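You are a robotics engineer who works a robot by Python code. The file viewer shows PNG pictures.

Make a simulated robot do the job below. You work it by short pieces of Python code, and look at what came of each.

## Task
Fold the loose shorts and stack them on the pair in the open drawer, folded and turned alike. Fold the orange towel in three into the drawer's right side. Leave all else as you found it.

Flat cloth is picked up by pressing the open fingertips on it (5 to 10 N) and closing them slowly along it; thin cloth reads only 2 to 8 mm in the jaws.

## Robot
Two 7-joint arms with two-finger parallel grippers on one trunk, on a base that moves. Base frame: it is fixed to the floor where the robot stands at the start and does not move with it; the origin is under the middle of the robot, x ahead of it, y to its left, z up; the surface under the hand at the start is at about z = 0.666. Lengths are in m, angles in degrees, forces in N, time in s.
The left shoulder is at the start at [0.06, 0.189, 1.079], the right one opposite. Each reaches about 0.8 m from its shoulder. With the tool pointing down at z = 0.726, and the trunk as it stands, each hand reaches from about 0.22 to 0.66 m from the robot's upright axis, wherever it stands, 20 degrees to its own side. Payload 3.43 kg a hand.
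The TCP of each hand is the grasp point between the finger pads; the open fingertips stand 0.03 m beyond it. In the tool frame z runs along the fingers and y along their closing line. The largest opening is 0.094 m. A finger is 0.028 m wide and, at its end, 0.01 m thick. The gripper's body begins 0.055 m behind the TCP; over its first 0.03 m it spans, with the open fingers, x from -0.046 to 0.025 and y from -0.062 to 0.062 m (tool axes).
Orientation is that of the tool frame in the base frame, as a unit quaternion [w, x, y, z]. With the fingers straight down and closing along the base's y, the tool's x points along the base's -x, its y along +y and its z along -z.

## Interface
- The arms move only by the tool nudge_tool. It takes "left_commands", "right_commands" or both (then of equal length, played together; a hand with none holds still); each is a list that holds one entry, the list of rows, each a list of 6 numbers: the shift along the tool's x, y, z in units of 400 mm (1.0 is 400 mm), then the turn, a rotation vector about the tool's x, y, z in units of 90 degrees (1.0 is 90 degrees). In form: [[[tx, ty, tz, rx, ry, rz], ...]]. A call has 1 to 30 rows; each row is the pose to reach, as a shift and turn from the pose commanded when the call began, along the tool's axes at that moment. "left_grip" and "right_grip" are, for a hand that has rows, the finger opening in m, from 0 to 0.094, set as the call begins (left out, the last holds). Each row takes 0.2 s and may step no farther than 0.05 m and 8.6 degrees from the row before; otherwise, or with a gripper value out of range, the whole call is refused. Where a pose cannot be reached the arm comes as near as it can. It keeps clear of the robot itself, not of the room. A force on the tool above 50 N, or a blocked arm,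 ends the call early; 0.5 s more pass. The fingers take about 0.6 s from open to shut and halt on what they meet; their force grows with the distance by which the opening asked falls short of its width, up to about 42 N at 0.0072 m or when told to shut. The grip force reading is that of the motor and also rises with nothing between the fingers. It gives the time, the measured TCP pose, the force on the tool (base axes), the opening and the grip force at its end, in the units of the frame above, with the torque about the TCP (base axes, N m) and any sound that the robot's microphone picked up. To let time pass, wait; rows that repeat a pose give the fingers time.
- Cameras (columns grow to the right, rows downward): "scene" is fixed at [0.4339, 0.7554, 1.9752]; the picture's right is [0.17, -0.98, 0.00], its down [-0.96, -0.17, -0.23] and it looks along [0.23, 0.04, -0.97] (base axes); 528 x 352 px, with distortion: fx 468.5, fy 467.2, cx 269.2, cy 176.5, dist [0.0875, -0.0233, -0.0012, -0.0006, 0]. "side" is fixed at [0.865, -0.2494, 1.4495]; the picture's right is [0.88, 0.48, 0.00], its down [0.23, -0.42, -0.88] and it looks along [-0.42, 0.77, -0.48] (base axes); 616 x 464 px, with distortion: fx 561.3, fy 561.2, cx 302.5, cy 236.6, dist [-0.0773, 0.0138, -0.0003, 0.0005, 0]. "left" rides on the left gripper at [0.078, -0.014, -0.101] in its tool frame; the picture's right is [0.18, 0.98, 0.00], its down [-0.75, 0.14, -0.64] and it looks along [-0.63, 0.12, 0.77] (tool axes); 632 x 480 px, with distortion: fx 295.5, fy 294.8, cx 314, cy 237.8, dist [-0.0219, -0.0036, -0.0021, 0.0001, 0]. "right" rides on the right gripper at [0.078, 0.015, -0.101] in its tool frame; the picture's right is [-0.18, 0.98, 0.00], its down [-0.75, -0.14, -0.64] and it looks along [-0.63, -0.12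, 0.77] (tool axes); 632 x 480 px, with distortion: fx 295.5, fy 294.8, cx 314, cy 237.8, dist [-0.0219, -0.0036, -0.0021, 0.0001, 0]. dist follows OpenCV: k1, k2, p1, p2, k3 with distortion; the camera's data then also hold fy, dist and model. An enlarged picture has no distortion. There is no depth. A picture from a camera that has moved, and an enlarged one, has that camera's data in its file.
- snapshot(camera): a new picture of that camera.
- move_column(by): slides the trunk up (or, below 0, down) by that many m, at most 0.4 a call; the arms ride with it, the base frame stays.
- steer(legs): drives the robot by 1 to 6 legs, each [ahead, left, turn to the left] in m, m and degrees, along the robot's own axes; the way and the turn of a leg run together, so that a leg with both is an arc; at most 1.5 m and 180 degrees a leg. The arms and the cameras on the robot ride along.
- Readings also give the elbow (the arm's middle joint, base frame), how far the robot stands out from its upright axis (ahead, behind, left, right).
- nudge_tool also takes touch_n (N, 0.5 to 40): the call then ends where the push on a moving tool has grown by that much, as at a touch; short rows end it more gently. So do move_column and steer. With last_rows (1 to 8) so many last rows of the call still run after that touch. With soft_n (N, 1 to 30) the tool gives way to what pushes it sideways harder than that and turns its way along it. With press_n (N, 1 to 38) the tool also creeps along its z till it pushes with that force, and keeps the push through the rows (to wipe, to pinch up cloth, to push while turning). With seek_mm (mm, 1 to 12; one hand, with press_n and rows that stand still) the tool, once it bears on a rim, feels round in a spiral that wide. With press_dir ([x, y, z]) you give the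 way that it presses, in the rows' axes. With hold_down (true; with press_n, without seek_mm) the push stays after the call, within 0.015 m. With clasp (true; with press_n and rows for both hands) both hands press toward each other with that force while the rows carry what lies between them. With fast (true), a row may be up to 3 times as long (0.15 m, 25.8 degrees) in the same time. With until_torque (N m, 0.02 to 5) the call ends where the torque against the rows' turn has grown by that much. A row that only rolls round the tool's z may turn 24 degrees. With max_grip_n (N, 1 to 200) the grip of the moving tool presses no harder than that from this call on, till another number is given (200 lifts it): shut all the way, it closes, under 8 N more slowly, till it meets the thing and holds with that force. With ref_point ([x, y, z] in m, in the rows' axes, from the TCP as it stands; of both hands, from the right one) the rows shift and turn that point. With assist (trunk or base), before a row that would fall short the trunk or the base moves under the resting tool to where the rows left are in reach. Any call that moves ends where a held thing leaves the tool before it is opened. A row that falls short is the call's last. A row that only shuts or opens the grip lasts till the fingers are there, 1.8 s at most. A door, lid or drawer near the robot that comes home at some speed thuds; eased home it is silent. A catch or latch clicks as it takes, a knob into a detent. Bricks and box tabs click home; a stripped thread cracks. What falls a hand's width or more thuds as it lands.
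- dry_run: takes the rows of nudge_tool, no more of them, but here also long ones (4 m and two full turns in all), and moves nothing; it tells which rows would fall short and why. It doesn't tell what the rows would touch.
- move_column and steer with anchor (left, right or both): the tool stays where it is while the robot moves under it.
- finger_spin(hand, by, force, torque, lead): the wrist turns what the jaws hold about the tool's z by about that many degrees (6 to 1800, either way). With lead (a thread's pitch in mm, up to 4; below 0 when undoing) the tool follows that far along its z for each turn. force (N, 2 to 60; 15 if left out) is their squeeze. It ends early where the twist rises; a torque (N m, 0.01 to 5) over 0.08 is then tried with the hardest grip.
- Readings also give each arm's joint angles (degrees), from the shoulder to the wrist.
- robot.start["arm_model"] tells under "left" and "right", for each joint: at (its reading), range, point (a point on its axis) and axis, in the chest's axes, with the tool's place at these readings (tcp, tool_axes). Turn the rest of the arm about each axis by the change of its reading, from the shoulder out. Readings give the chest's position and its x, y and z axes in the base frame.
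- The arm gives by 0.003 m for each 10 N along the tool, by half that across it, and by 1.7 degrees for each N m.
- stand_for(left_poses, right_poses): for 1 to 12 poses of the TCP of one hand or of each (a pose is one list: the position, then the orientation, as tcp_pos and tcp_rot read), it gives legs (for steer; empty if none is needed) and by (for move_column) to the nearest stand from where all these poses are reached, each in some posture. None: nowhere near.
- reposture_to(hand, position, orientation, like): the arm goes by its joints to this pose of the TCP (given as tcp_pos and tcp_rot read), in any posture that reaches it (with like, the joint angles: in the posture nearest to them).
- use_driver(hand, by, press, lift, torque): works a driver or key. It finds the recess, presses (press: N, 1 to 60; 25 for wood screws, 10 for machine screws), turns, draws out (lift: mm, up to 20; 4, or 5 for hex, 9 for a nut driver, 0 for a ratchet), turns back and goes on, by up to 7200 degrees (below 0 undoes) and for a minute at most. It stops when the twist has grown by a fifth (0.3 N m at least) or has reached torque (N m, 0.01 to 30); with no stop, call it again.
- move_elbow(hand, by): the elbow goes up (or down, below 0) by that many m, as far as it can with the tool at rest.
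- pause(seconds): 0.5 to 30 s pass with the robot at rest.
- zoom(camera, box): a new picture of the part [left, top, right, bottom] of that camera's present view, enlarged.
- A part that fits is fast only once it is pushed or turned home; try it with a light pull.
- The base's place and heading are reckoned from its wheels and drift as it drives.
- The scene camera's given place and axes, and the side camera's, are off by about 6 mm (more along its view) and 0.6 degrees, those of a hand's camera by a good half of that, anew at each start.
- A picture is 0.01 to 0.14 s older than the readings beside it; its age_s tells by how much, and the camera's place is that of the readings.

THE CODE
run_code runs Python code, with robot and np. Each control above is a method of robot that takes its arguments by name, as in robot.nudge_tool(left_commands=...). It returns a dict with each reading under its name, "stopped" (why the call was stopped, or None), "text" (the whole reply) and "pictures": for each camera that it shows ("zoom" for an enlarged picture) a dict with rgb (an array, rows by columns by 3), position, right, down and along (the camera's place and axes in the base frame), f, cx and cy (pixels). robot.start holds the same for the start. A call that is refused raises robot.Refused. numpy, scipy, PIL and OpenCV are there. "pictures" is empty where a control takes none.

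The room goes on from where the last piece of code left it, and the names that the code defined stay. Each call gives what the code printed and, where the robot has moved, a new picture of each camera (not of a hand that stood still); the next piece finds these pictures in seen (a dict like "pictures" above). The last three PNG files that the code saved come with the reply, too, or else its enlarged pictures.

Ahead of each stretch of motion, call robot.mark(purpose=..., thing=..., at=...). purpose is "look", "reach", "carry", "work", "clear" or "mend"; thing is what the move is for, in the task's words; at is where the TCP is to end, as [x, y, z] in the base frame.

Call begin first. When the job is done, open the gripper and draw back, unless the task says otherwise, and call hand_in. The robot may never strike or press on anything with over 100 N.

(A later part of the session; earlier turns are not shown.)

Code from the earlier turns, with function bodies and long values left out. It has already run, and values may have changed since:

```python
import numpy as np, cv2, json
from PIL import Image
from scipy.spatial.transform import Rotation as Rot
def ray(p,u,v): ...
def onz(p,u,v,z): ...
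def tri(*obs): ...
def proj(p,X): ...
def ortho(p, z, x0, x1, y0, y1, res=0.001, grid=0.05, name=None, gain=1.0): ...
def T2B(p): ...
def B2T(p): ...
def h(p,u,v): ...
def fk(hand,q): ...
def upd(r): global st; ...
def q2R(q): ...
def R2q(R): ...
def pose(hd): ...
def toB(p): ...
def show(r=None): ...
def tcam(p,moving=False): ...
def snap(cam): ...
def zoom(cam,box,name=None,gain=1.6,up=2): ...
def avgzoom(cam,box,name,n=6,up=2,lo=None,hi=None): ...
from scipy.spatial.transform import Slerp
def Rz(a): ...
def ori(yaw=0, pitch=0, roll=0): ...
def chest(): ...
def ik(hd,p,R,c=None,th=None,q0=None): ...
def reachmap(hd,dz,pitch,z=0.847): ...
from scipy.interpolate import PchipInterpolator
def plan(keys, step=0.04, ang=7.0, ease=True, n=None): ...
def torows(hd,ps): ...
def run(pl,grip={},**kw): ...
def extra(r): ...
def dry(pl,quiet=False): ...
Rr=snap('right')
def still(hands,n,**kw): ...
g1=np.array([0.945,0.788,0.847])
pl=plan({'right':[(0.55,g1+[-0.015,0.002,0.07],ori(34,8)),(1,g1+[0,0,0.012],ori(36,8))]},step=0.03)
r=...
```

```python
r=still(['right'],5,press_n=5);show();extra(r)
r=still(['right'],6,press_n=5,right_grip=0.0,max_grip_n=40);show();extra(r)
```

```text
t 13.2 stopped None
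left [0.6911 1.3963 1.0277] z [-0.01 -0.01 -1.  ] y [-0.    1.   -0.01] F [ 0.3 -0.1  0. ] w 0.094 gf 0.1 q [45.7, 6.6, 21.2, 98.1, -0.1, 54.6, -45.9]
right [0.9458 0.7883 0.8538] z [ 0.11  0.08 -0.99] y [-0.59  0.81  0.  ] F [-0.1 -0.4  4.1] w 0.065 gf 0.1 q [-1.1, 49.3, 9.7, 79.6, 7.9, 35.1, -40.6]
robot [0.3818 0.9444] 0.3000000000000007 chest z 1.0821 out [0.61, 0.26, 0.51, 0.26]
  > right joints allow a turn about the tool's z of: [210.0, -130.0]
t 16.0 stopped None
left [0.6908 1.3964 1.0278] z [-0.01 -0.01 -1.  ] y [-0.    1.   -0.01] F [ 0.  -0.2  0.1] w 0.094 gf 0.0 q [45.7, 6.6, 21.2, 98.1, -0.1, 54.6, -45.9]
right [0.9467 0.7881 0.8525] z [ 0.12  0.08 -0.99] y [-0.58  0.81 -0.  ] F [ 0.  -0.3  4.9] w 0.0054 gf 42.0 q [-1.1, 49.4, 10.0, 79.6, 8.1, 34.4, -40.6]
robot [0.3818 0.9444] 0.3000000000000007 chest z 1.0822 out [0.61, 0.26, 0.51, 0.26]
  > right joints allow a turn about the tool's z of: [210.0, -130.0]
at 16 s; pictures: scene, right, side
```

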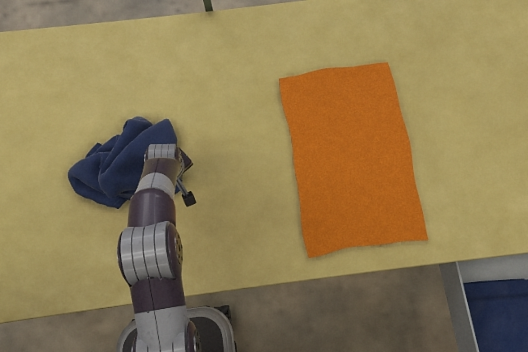

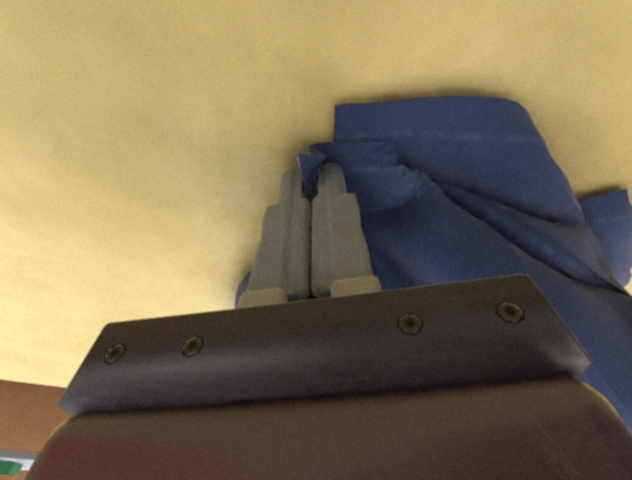

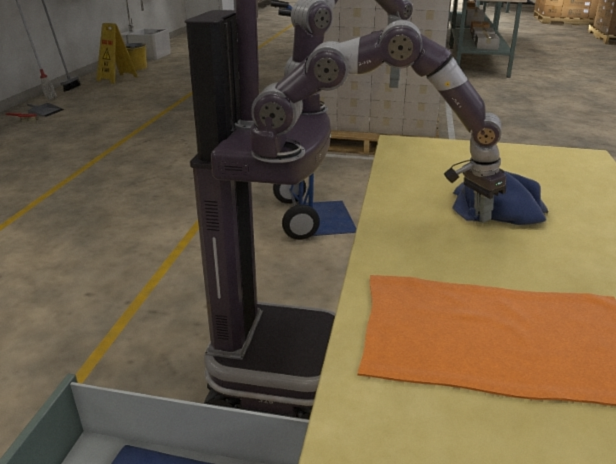

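```python
pl=plan({'right':[(0.2,[0.945,0.80,0.96],ori(32,18)),(0.55,[0.94,0.85,1.17],ori(22,48)),(1,[0.93,0.88,1.42],ori(15,75))]},step=0.04)
if dry(pl):
    robot.mark(purpose='work',thing='loose shorts',at=toB([0.93,0.88,1.42]))
    r=run(pl);show();extra(r)
```

```text
20 rows: every row is in reach
right off by 0.0044
t 20.6 stopped None
left [0.6914 1.3963 1.0276] z [-0.01 -0.01 -1.  ] y [-0.    1.   -0.01] F [ 0.1 -0.   0. ] w 0.094 gf 0.1 q [45.7, 6.7, 21.1, 98.1, -0.1, 54.7, -45.8]
right [0.9331 0.8817 1.4174] z [ 0.93  0.26 -0.27] y [-0.27  0.96 -0.  ] F [ 0.6 -0.5 -3.3] w 0.0048 gf 41.4 q [-12.8, 4.3, -5.4, 82.8, 5.4, 24.0, -5.6]
robot [0.3818 0.9444] 0.3000000000000007 chest z 1.0821 out [0.58, 0.26, 0.51, 0.27]
  > right joints allow a turn about the tool's z of: [170.0, -160.0]
at 21 s; pictures: scene, right, side
```

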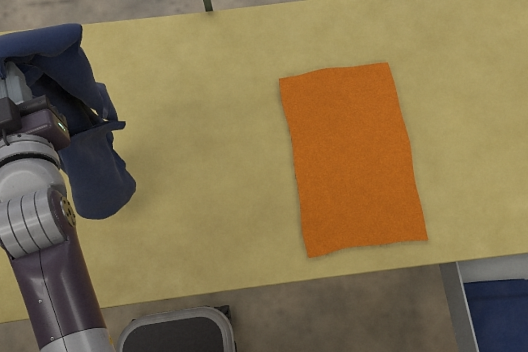

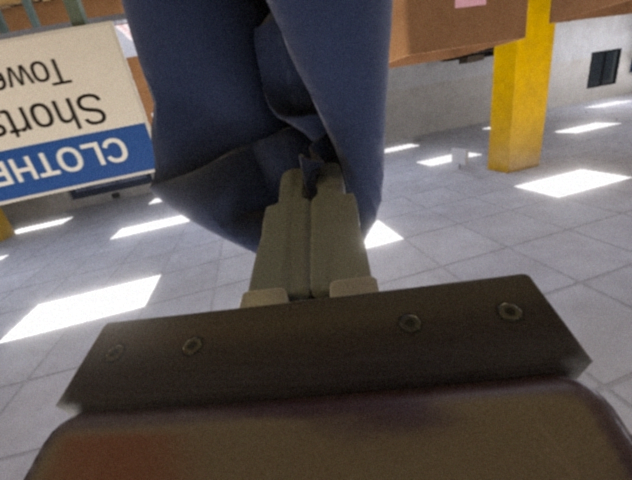

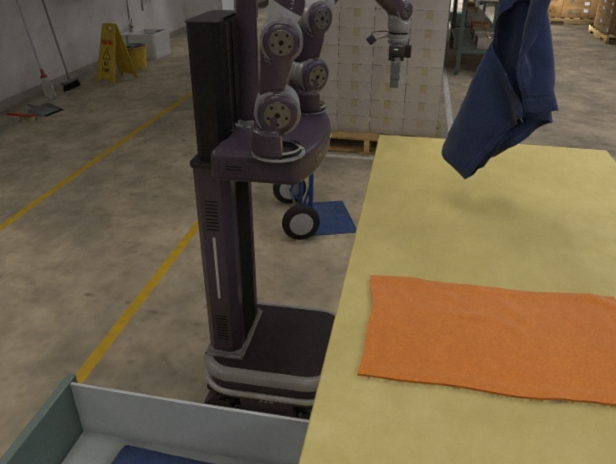

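```python
r=upd(robot.pause(seconds=1.0));show()
za=avgzoom('side',[380,0,620-4,185],'a.png',n=3)
zb=avgzoom('scene',[0,15,200,225],'b.png',n=3)
Rr=snap('right');Image.fromarray(np.clip(255*(Rr['rgb'][::-1,::-1]/255.)**(1/1.6),0,255).astype(np.uint8)).resize((1264,960)).save('c.png')
```

```text
t 24.0 stopped None
left [0.6913 1.3964 1.0276] z [-0.01 -0.01 -1.  ] y [-0.    1.   -0.01] F [ 0.1  0.1 -0.1] w 0.094 gf 0.1 q [45.7, 6.7, 21.1, 98.1, -0.1, 54.7, -45.8]
right [0.9323 0.8825 1.4165] z [ 0.93  0.25 -0.26] y [-0.26  0.97  0.  ] F [ 0.4 -0.4 -3. ] w 0.0048 gf 42.7 q [-13.2, 4.0, -5.3, 83.5, 3.8, 23.1, -3.8]
robot [0.3818 0.9444] 0.3000000000000007 chest z 1.0821 out [0.58, 0.26, 0.51, 0.27]
at 25 s; pictures: scene, side, a.png, b.png, c.png
```

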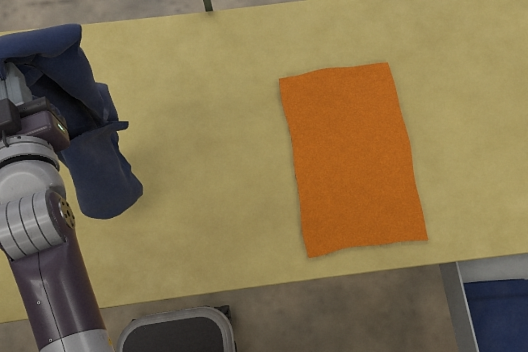

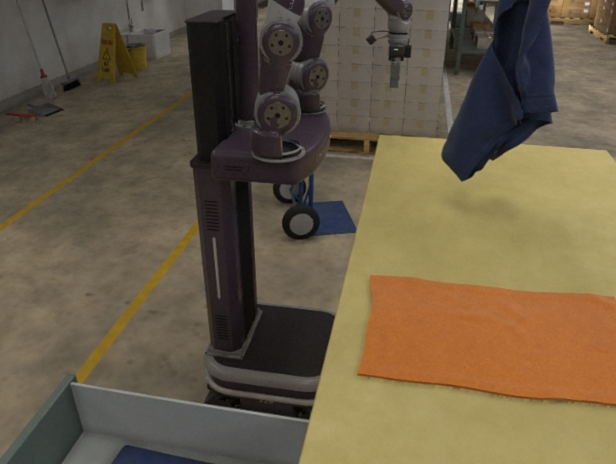

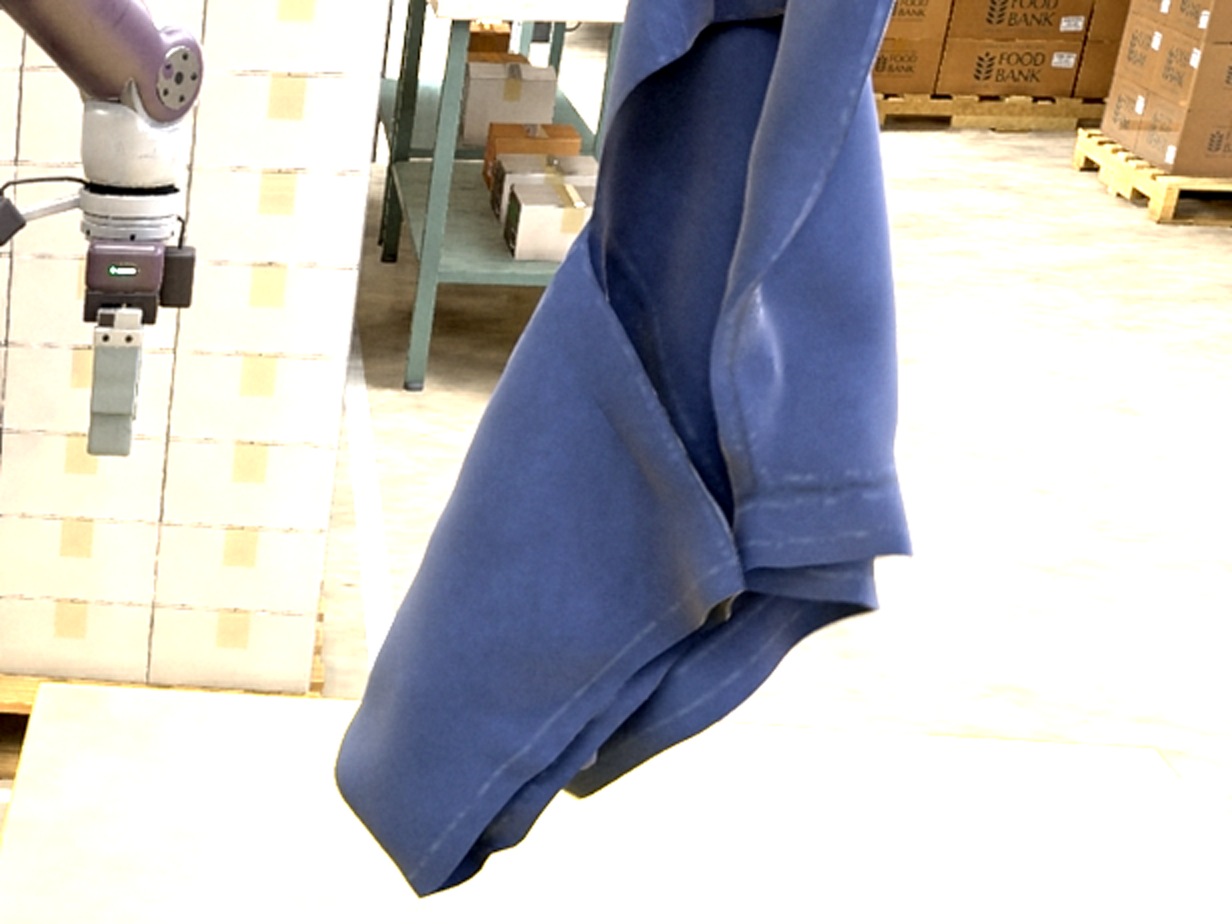

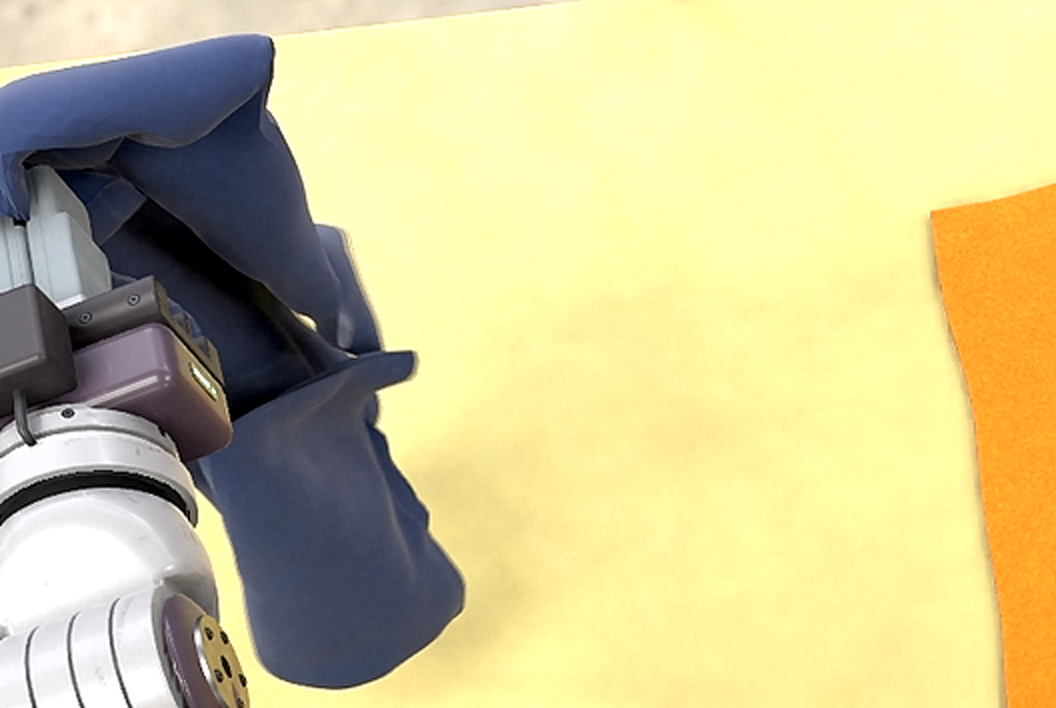

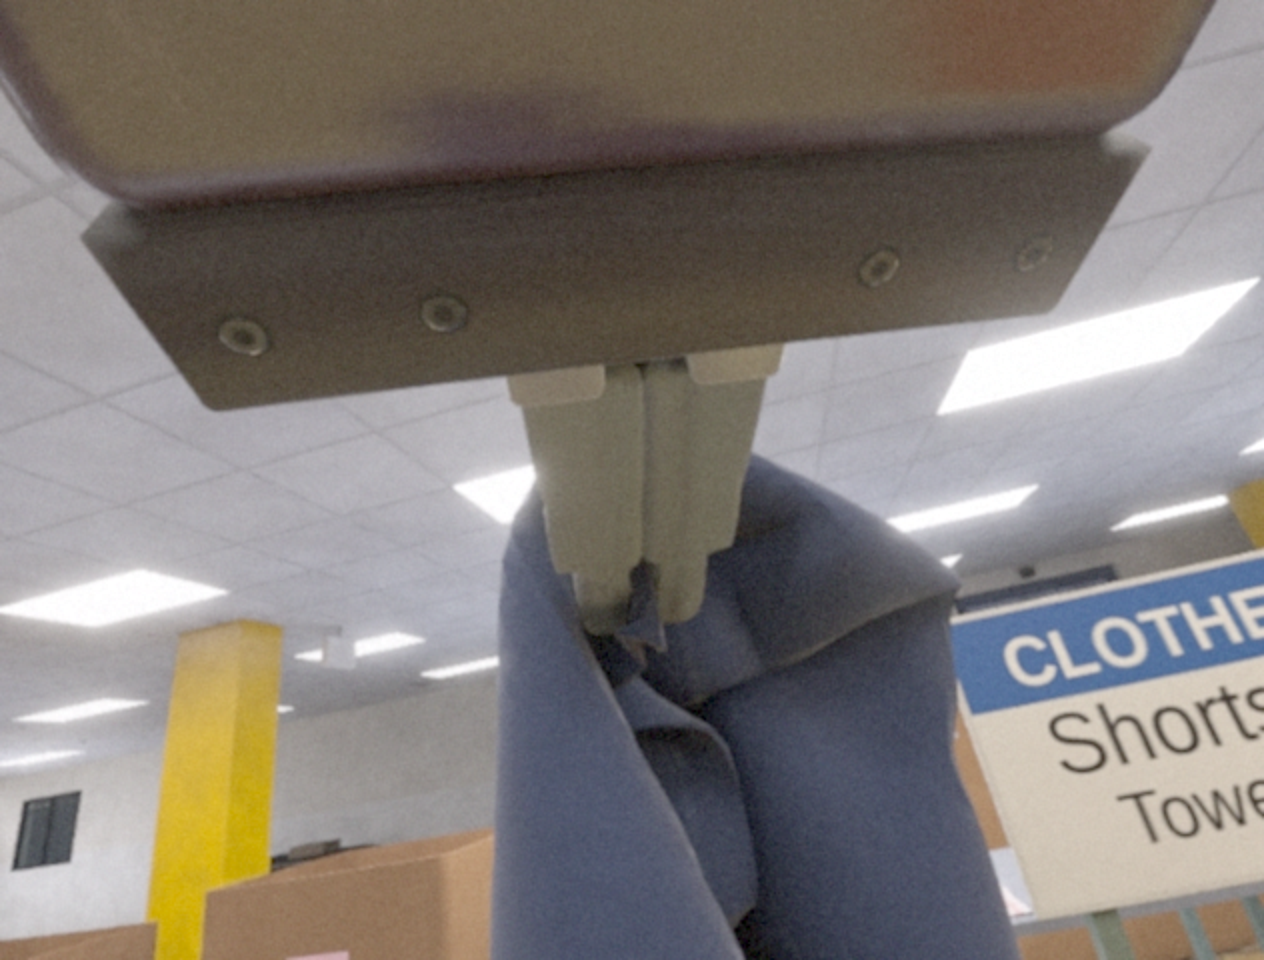

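```python
print('leg2 corner',tri(h(za,745,590),h(zb,415,362)))
print('W1?',tri(h(za,738,565),h(zb,380,345)))
print('wb fold',tri(h(za,910,553),h(zb,345,230)))
print('leg2 low',tri(h(za,420,895),h(zb,463,605)))
print('leg2 near',tri(h(za,338,770),h(zb,335,687)))
zc=avgzoom('side',[465,85,570,175],'a.png',n=3)
zd=avgzoom('scene',[75,70,150,160],'b.png',n=3)
z=zoom('right',[0,0,200,220],None);Image.fromarray(z['rgb'][::-1,::-1]).save('c.png')
```

```text
leg2 corner (array([1.0068, 0.8383, 1.0721]), [0.0048, 0.0048])
W1? (array([1.0103, 0.8558, 1.0811]), [0.001, 0.001])
wb fold (array([1.0878, 0.8716, 1.0859]), [0.0019, 0.0019])
leg2 low (array([0.8876, 0.8633, 0.8955]), [0.0031, 0.0031])
leg2 near (array([0.8385, 0.9413, 0.9325]), [0.0008, 0.0008])
at 29 s; pictures: a.png, b.png, c.png
```

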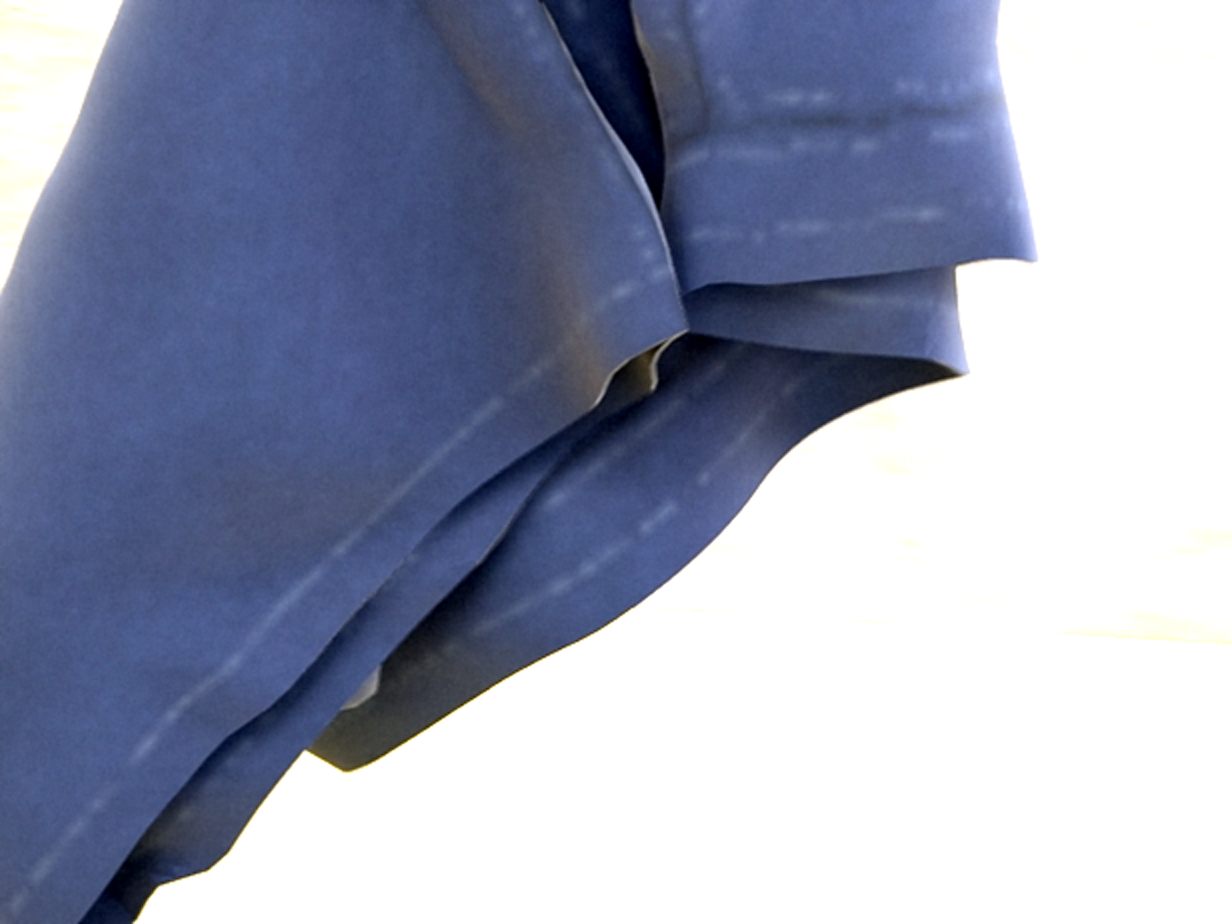

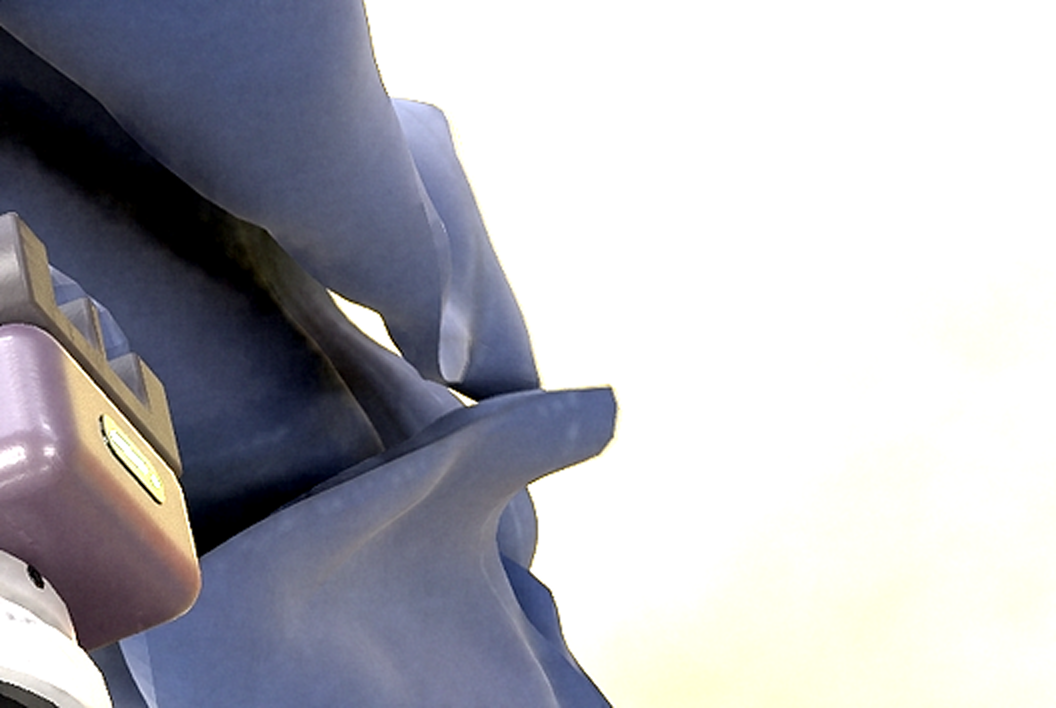

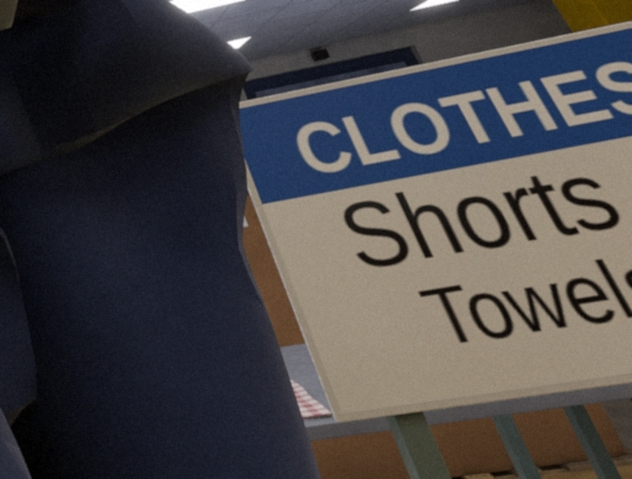

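```python
o,r_=ray(zc,347/2,770/2)
for v in [0.95,1.0,1.05,1.1]: print(o+r_*(v-o[1])/r_[1])
pl=plan({'left':[(0.5,[0.73,1.33,1.04],ori(-30,28)),(1,[0.80,1.23,1.03],ori(-55,52))]},step=0.035)
if dry(pl):
    robot.mark(purpose='reach',thing='waistband of the loose shorts',at=toB([0.9,1.03,0.95]))
    r=run(pl,{'left':0.07});show();extra(r)
    L=snap('left');Image.fromarray(np.clip(255*(L['rgb'][::-1,::-1]/255.)**(1/1.6),0,255).astype(np.uint8)).resize((1264,960)).save('c.png')
```

```text
[0.9716 0.95   0.9214]
[0.9792 1.     0.9031]
[0.9868 1.05   0.8849]
[0.9944 1.1    0.8666]
15 rows: left hand would fall short: row 11, 12, 13, 14, 15 (row 11: joint 6 at its end (1 is at the shoulder); short by 0.006 m and 2.0 degrees; another posture of the arm reaches the last pose; with assist the robot looks for a place from which the rows are in reach)
at 29 s; pictures: scene, side
```

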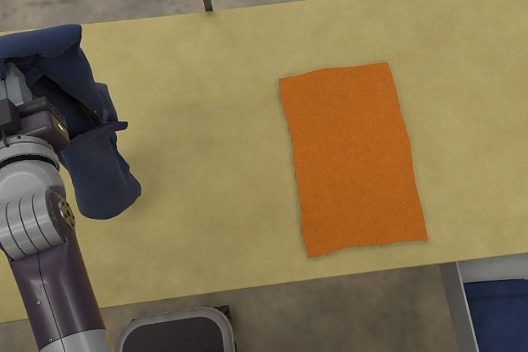

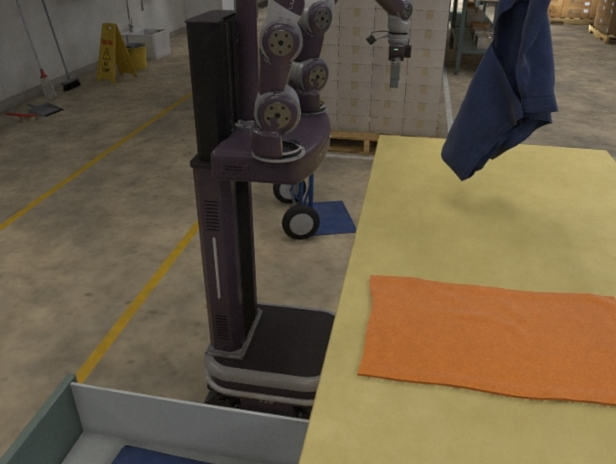

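```python
def sv(p,name,gain=1.6,flip=True,up=2):
    a=p['rgb'][::-1,::-1] if flip else p['rgb']
    a=np.clip(255*(a/255.)**(1/gain),0,255).astype(np.uint8)
    Image.fromarray(cv2.resize(a,None,fx=up,fy=up,interpolation=cv2.INTER_CUBIC)).save(name)
for yaw,pt,p in [(-45,50,[0.86,1.17,1.0]),(-40,48,[0.85,1.16,1.0]),(-35,50,[0.84,1.14,1.0])]:
    pl=plan({'left':[(0.5,[0.76,1.30,1.03],ori(yaw*0.4,pt*0.55)),(1,p,ori(yaw,pt))]},step=0.035)
    if dry(pl):
        robot.mark(purpose='reach',thing='waistband of the loose shorts',at=toB([0.97,1.02,0.93]))
        r=run(pl,{'left':0.07});show();extra(r)
        L=snap('left');sv(L,'c.png');break
```

```text
13 rows: every row is in reach
t 32.9 stopped None
left [0.8592 1.169  1.0016] z [ 0.54 -0.54 -0.64] y [0.71 0.71 0.  ] F [ 0.   0.  -0.1] w 0.07 gf 0.0 q [24.7, 3.3, 41.9, 97.6, 76.1, 47.8, -130.2]
right [0.9323 0.8819 1.4166] z [ 0.93  0.25 -0.26] y [-0.26  0.97  0.  ] F [ 0.  -0.5 -3. ] w 0.0048 gf 41.5 q [-13.2, 3.9, -5.3, 83.5, 3.8, 23.1, -3.7]
robot [0.3818 0.9444] 0.3000000000000007 chest z 1.082 out [0.58, 0.26, 0.39, 0.27]
  > left joints allow a turn about the tool's z of: [50.0, -310.0]
at 33 s; pictures: scene, left, side, c.png
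```

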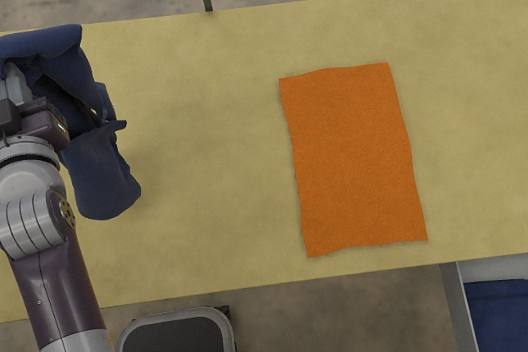

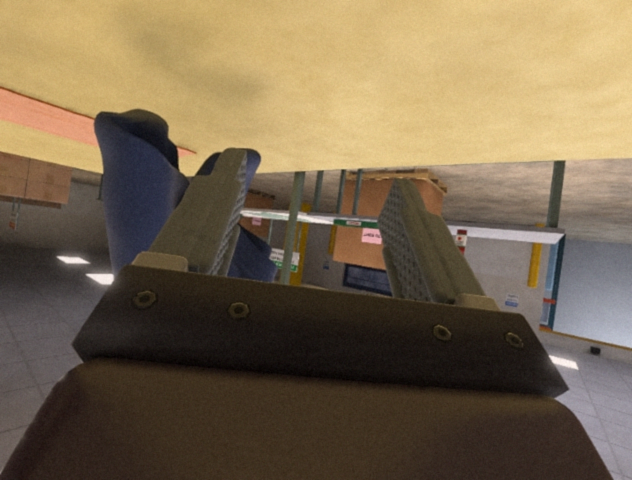

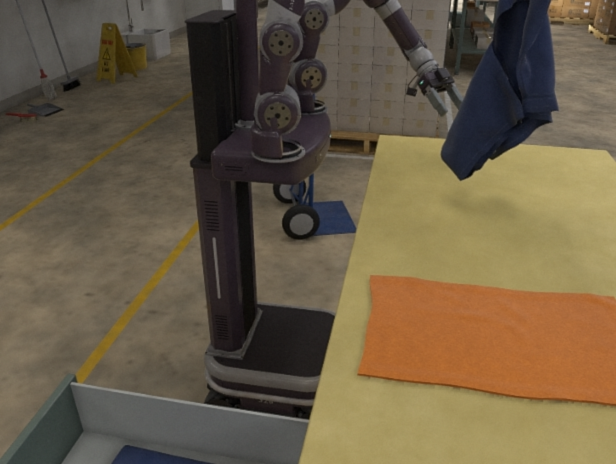

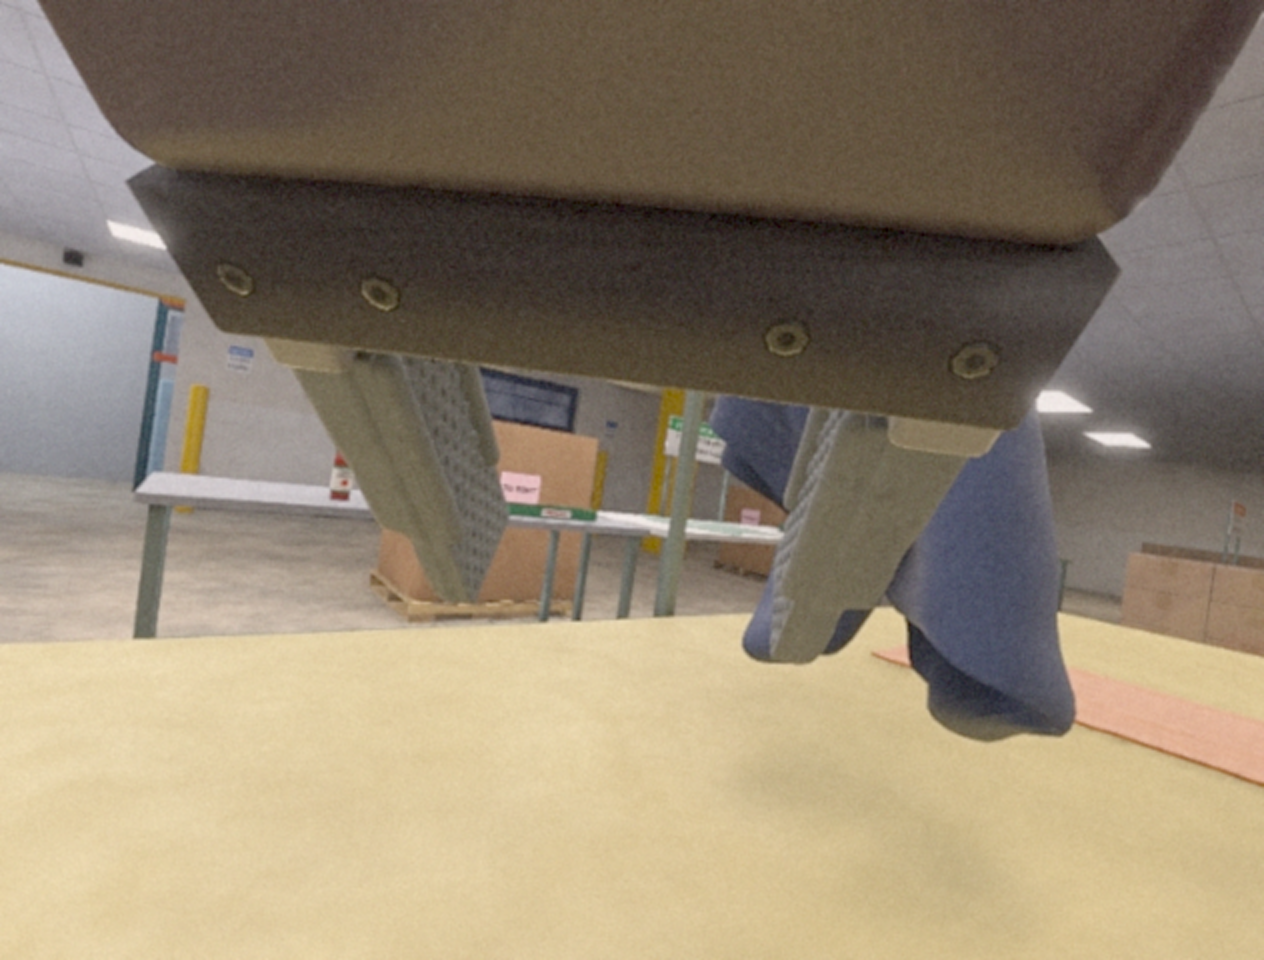

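```python
zl=avgzoom('left',[90,100,300,290],'a.png',n=3)
im=Image.open('a.png').rotate(180);im.save('a.png')
zc=avgzoom('side',[465,85,570,175],'b.png',n=3)
L=snap('left')
for uv in [(258,152),(245,149),(215,152),(200,170)]:
    print(uv,tri((L,*uv),h(zc,347,770)))
print('wb lower fold',tri((L,277,268),h(zc,968,373)))
```

```text
(258, 152) (array([0.9769, 0.9783, 0.9127]), [0.0019, 0.0019])
(245, 149) (array([0.9722, 0.9644, 0.9139]), [0.0026, 0.0026])
(215, 152) (array([0.9627, 0.926 , 0.9231]), [0.0086, 0.0086])
(200, 170) (array([0.9611, 0.8935, 0.9394]), [0.0032, 0.0032])
wb lower fold (array([1.0943, 0.9189, 1.0512]), [0.0065, 0.0065])
at 33 s; pictures: a.png, b.png
```

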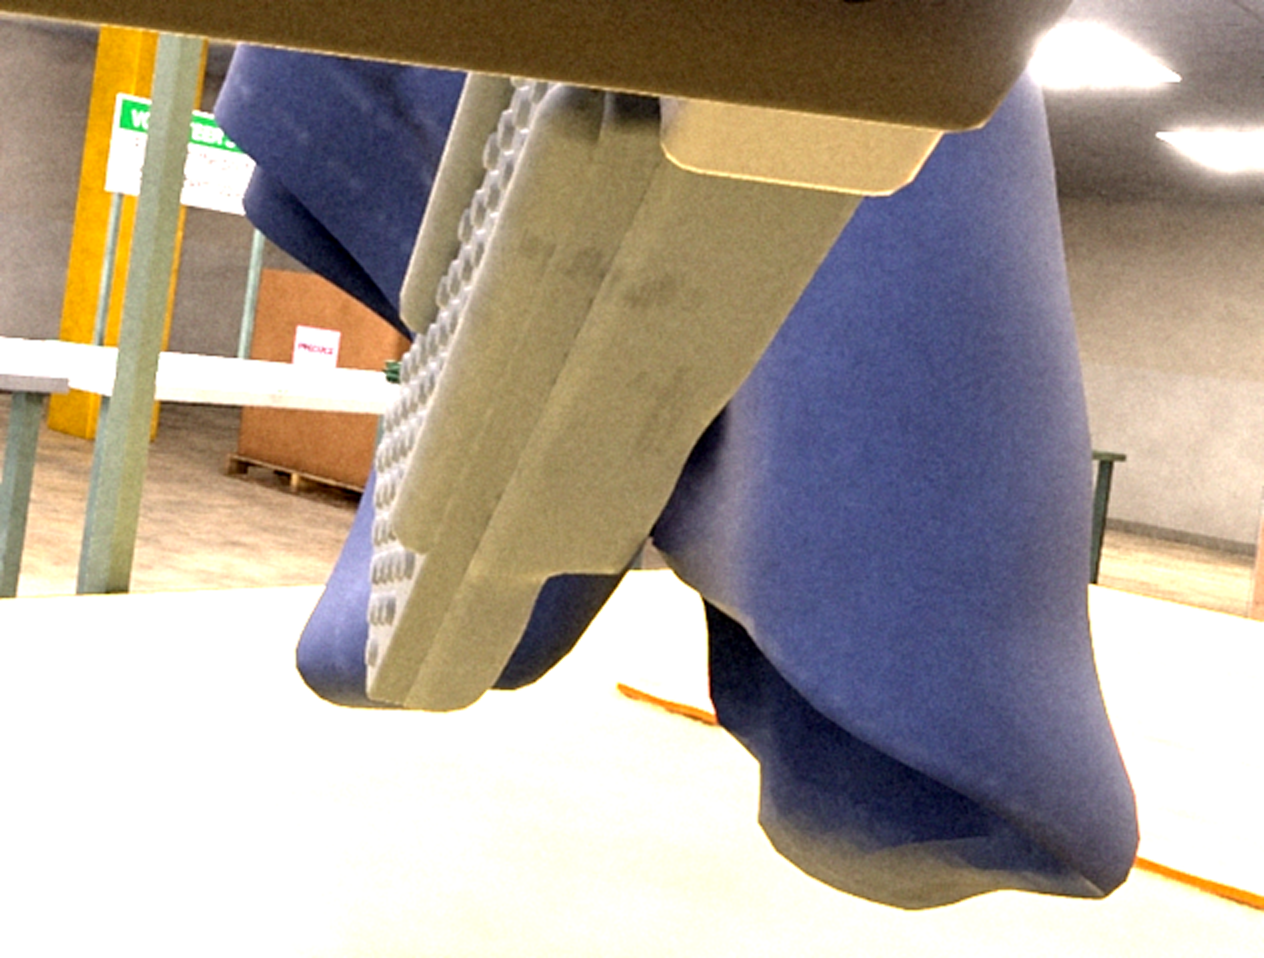

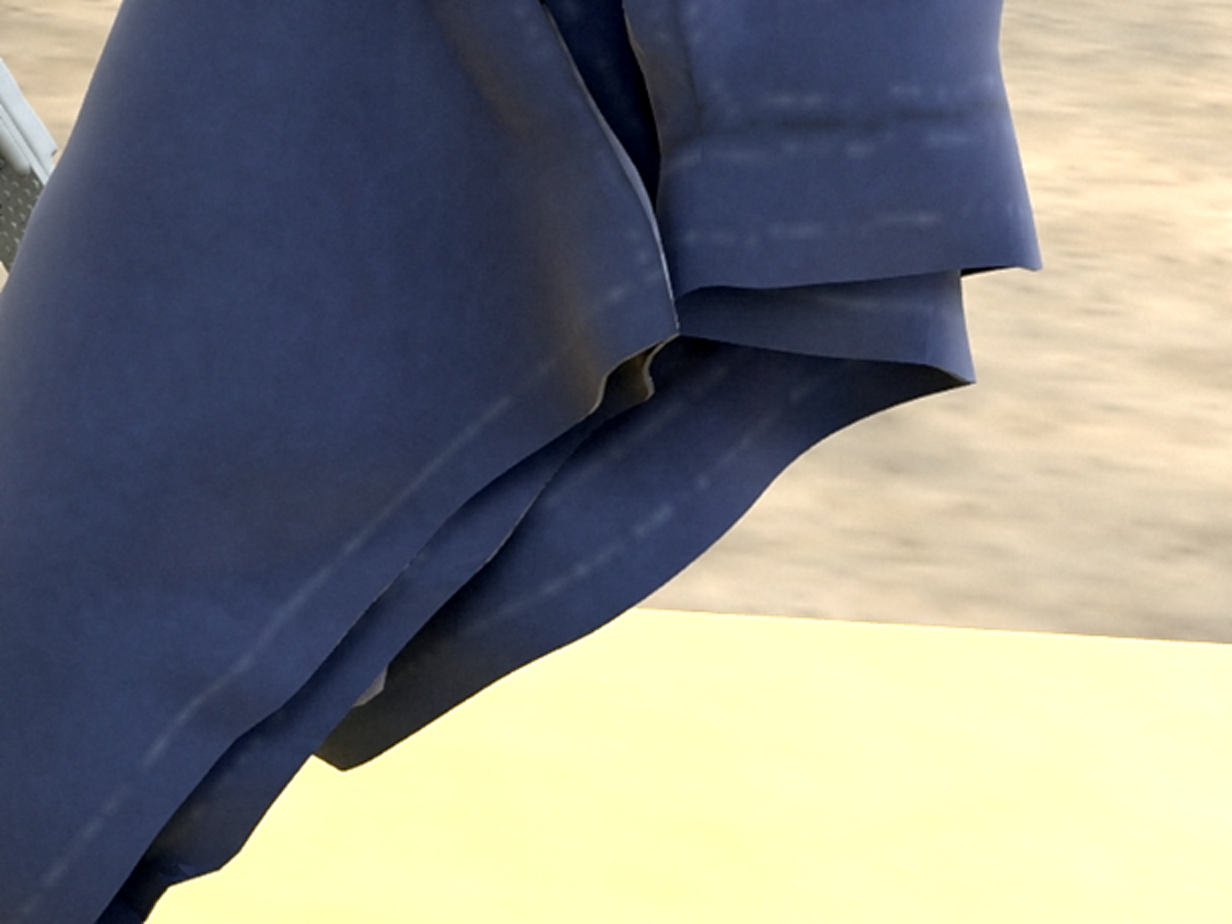

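```python
pl=plan({'right':[(0.3,[0.89,0.885,1.335],ori(12,70)),(0.65,[0.875,0.80,1.24],ori(8,62)),(1,[0.87,0.68,1.14],ori(5,55))],
         'left':[(0.4,[0.85,1.16,1.01],ori(-40,36)),(1,[0.86,1.06,1.0],ori(-35,14))]},step=0.03)
if dry(pl):
    robot.mark(purpose='work',thing='loose shorts',at=toB([0.87,0.68,1.14]))
    r=run(pl);show();extra(r)
    L=snap('left');sv(L,'c.png')
```

```text
18 rows: every row is in reach
t 37.5 stopped None
left [0.8601 1.0607 0.9999] z [ 0.2  -0.14 -0.97] y [0.58 0.82 0.  ] F [ 0.1 -0.1 -0.2] w 0.07 gf 0.1 q [-7.4, 14.9, 17.0, 99.6, 11.1, 36.3, -36.4]
right [0.8704 0.6785 1.1408] z [ 0.82  0.07 -0.57] y [-0.09  1.   -0.  ] F [ 0.1 -0.3 -1.5] w 0.0048 gf 42.0 q [20.3, -7.4, 15.8, 118.2, 87.8, 20.2, -102.7]
robot [0.3818 0.9444] 0.3000000000000007 chest z 1.0826 out [0.52, 0.26, 0.26, 0.33]
  > left joints allow a turn about the tool's z of: [130.0, -210.0]
  > right joints allow a turn about the tool's z of: [280.0, -80.0]
at 38 s; pictures: scene, right, left, side, c.png
```

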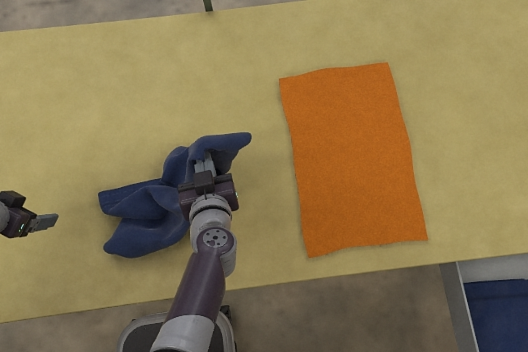

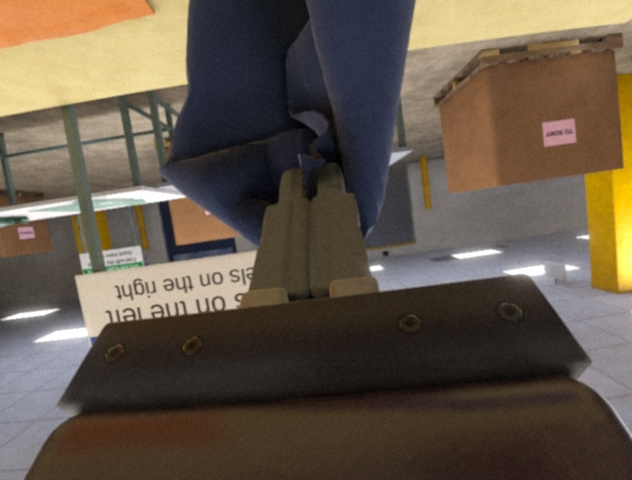

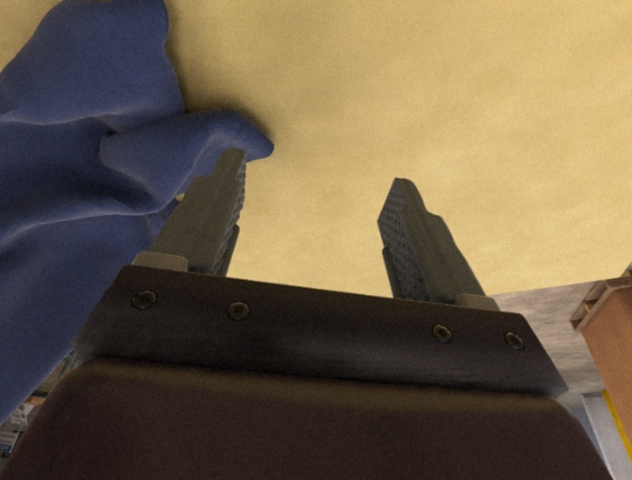

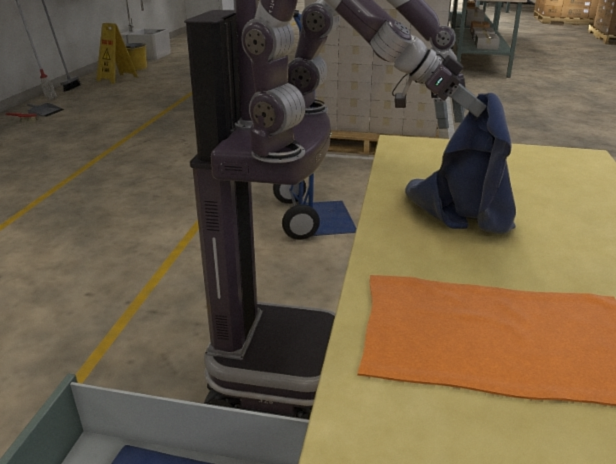

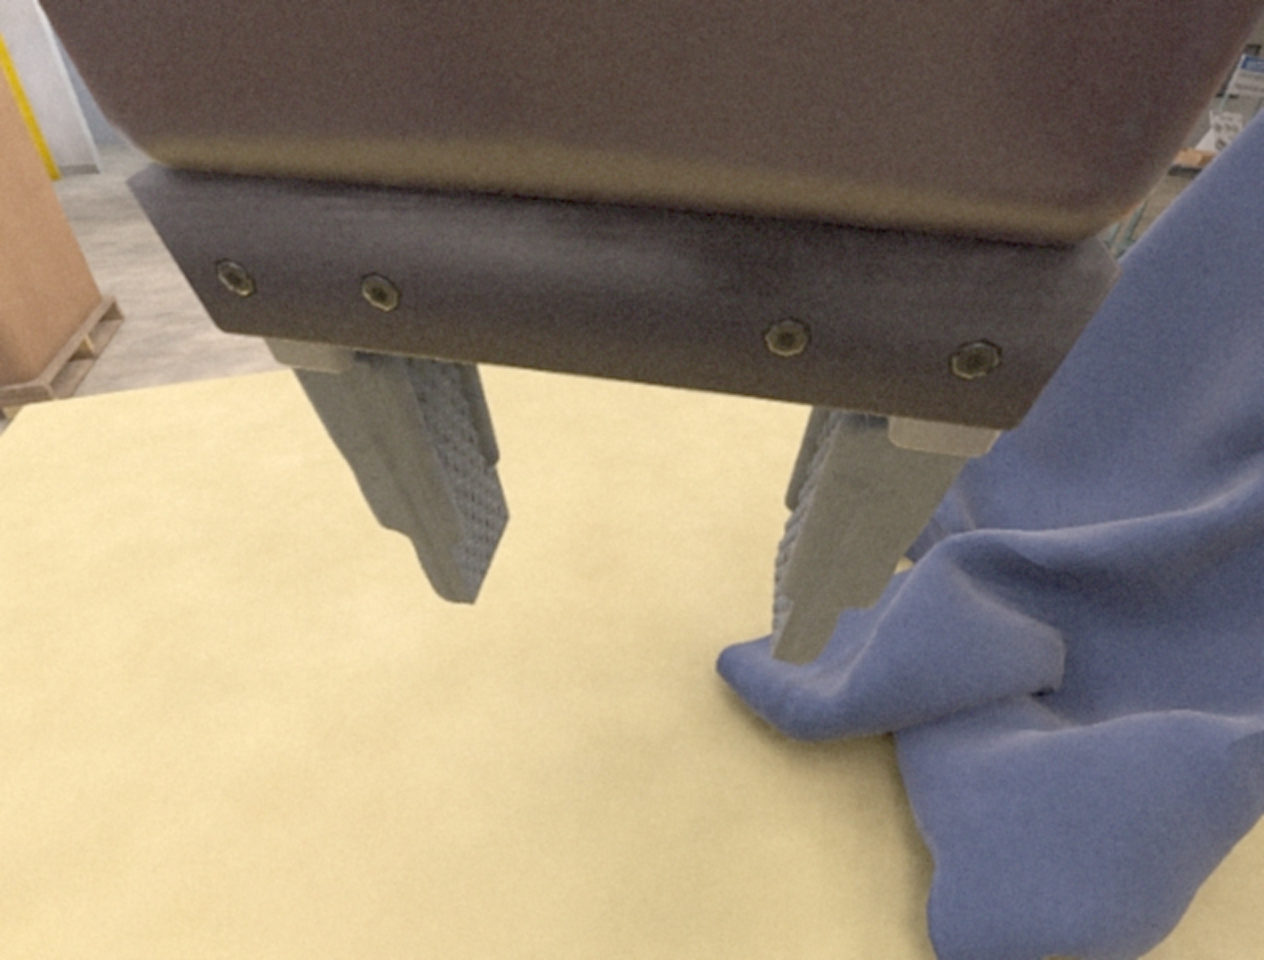

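```python
za=avgzoom('scene',[85,165,205,262],'a.png',n=3)
zl=avgzoom('left',[90,70,290,230],'b.png',n=3);Image.open('b.png').rotate(180).save('b.png')
zc=avgzoom('side',[395,85,535,245],'c.png',n=3)
```

```text
at 38 s; pictures: a.png, b.png, c.png
```

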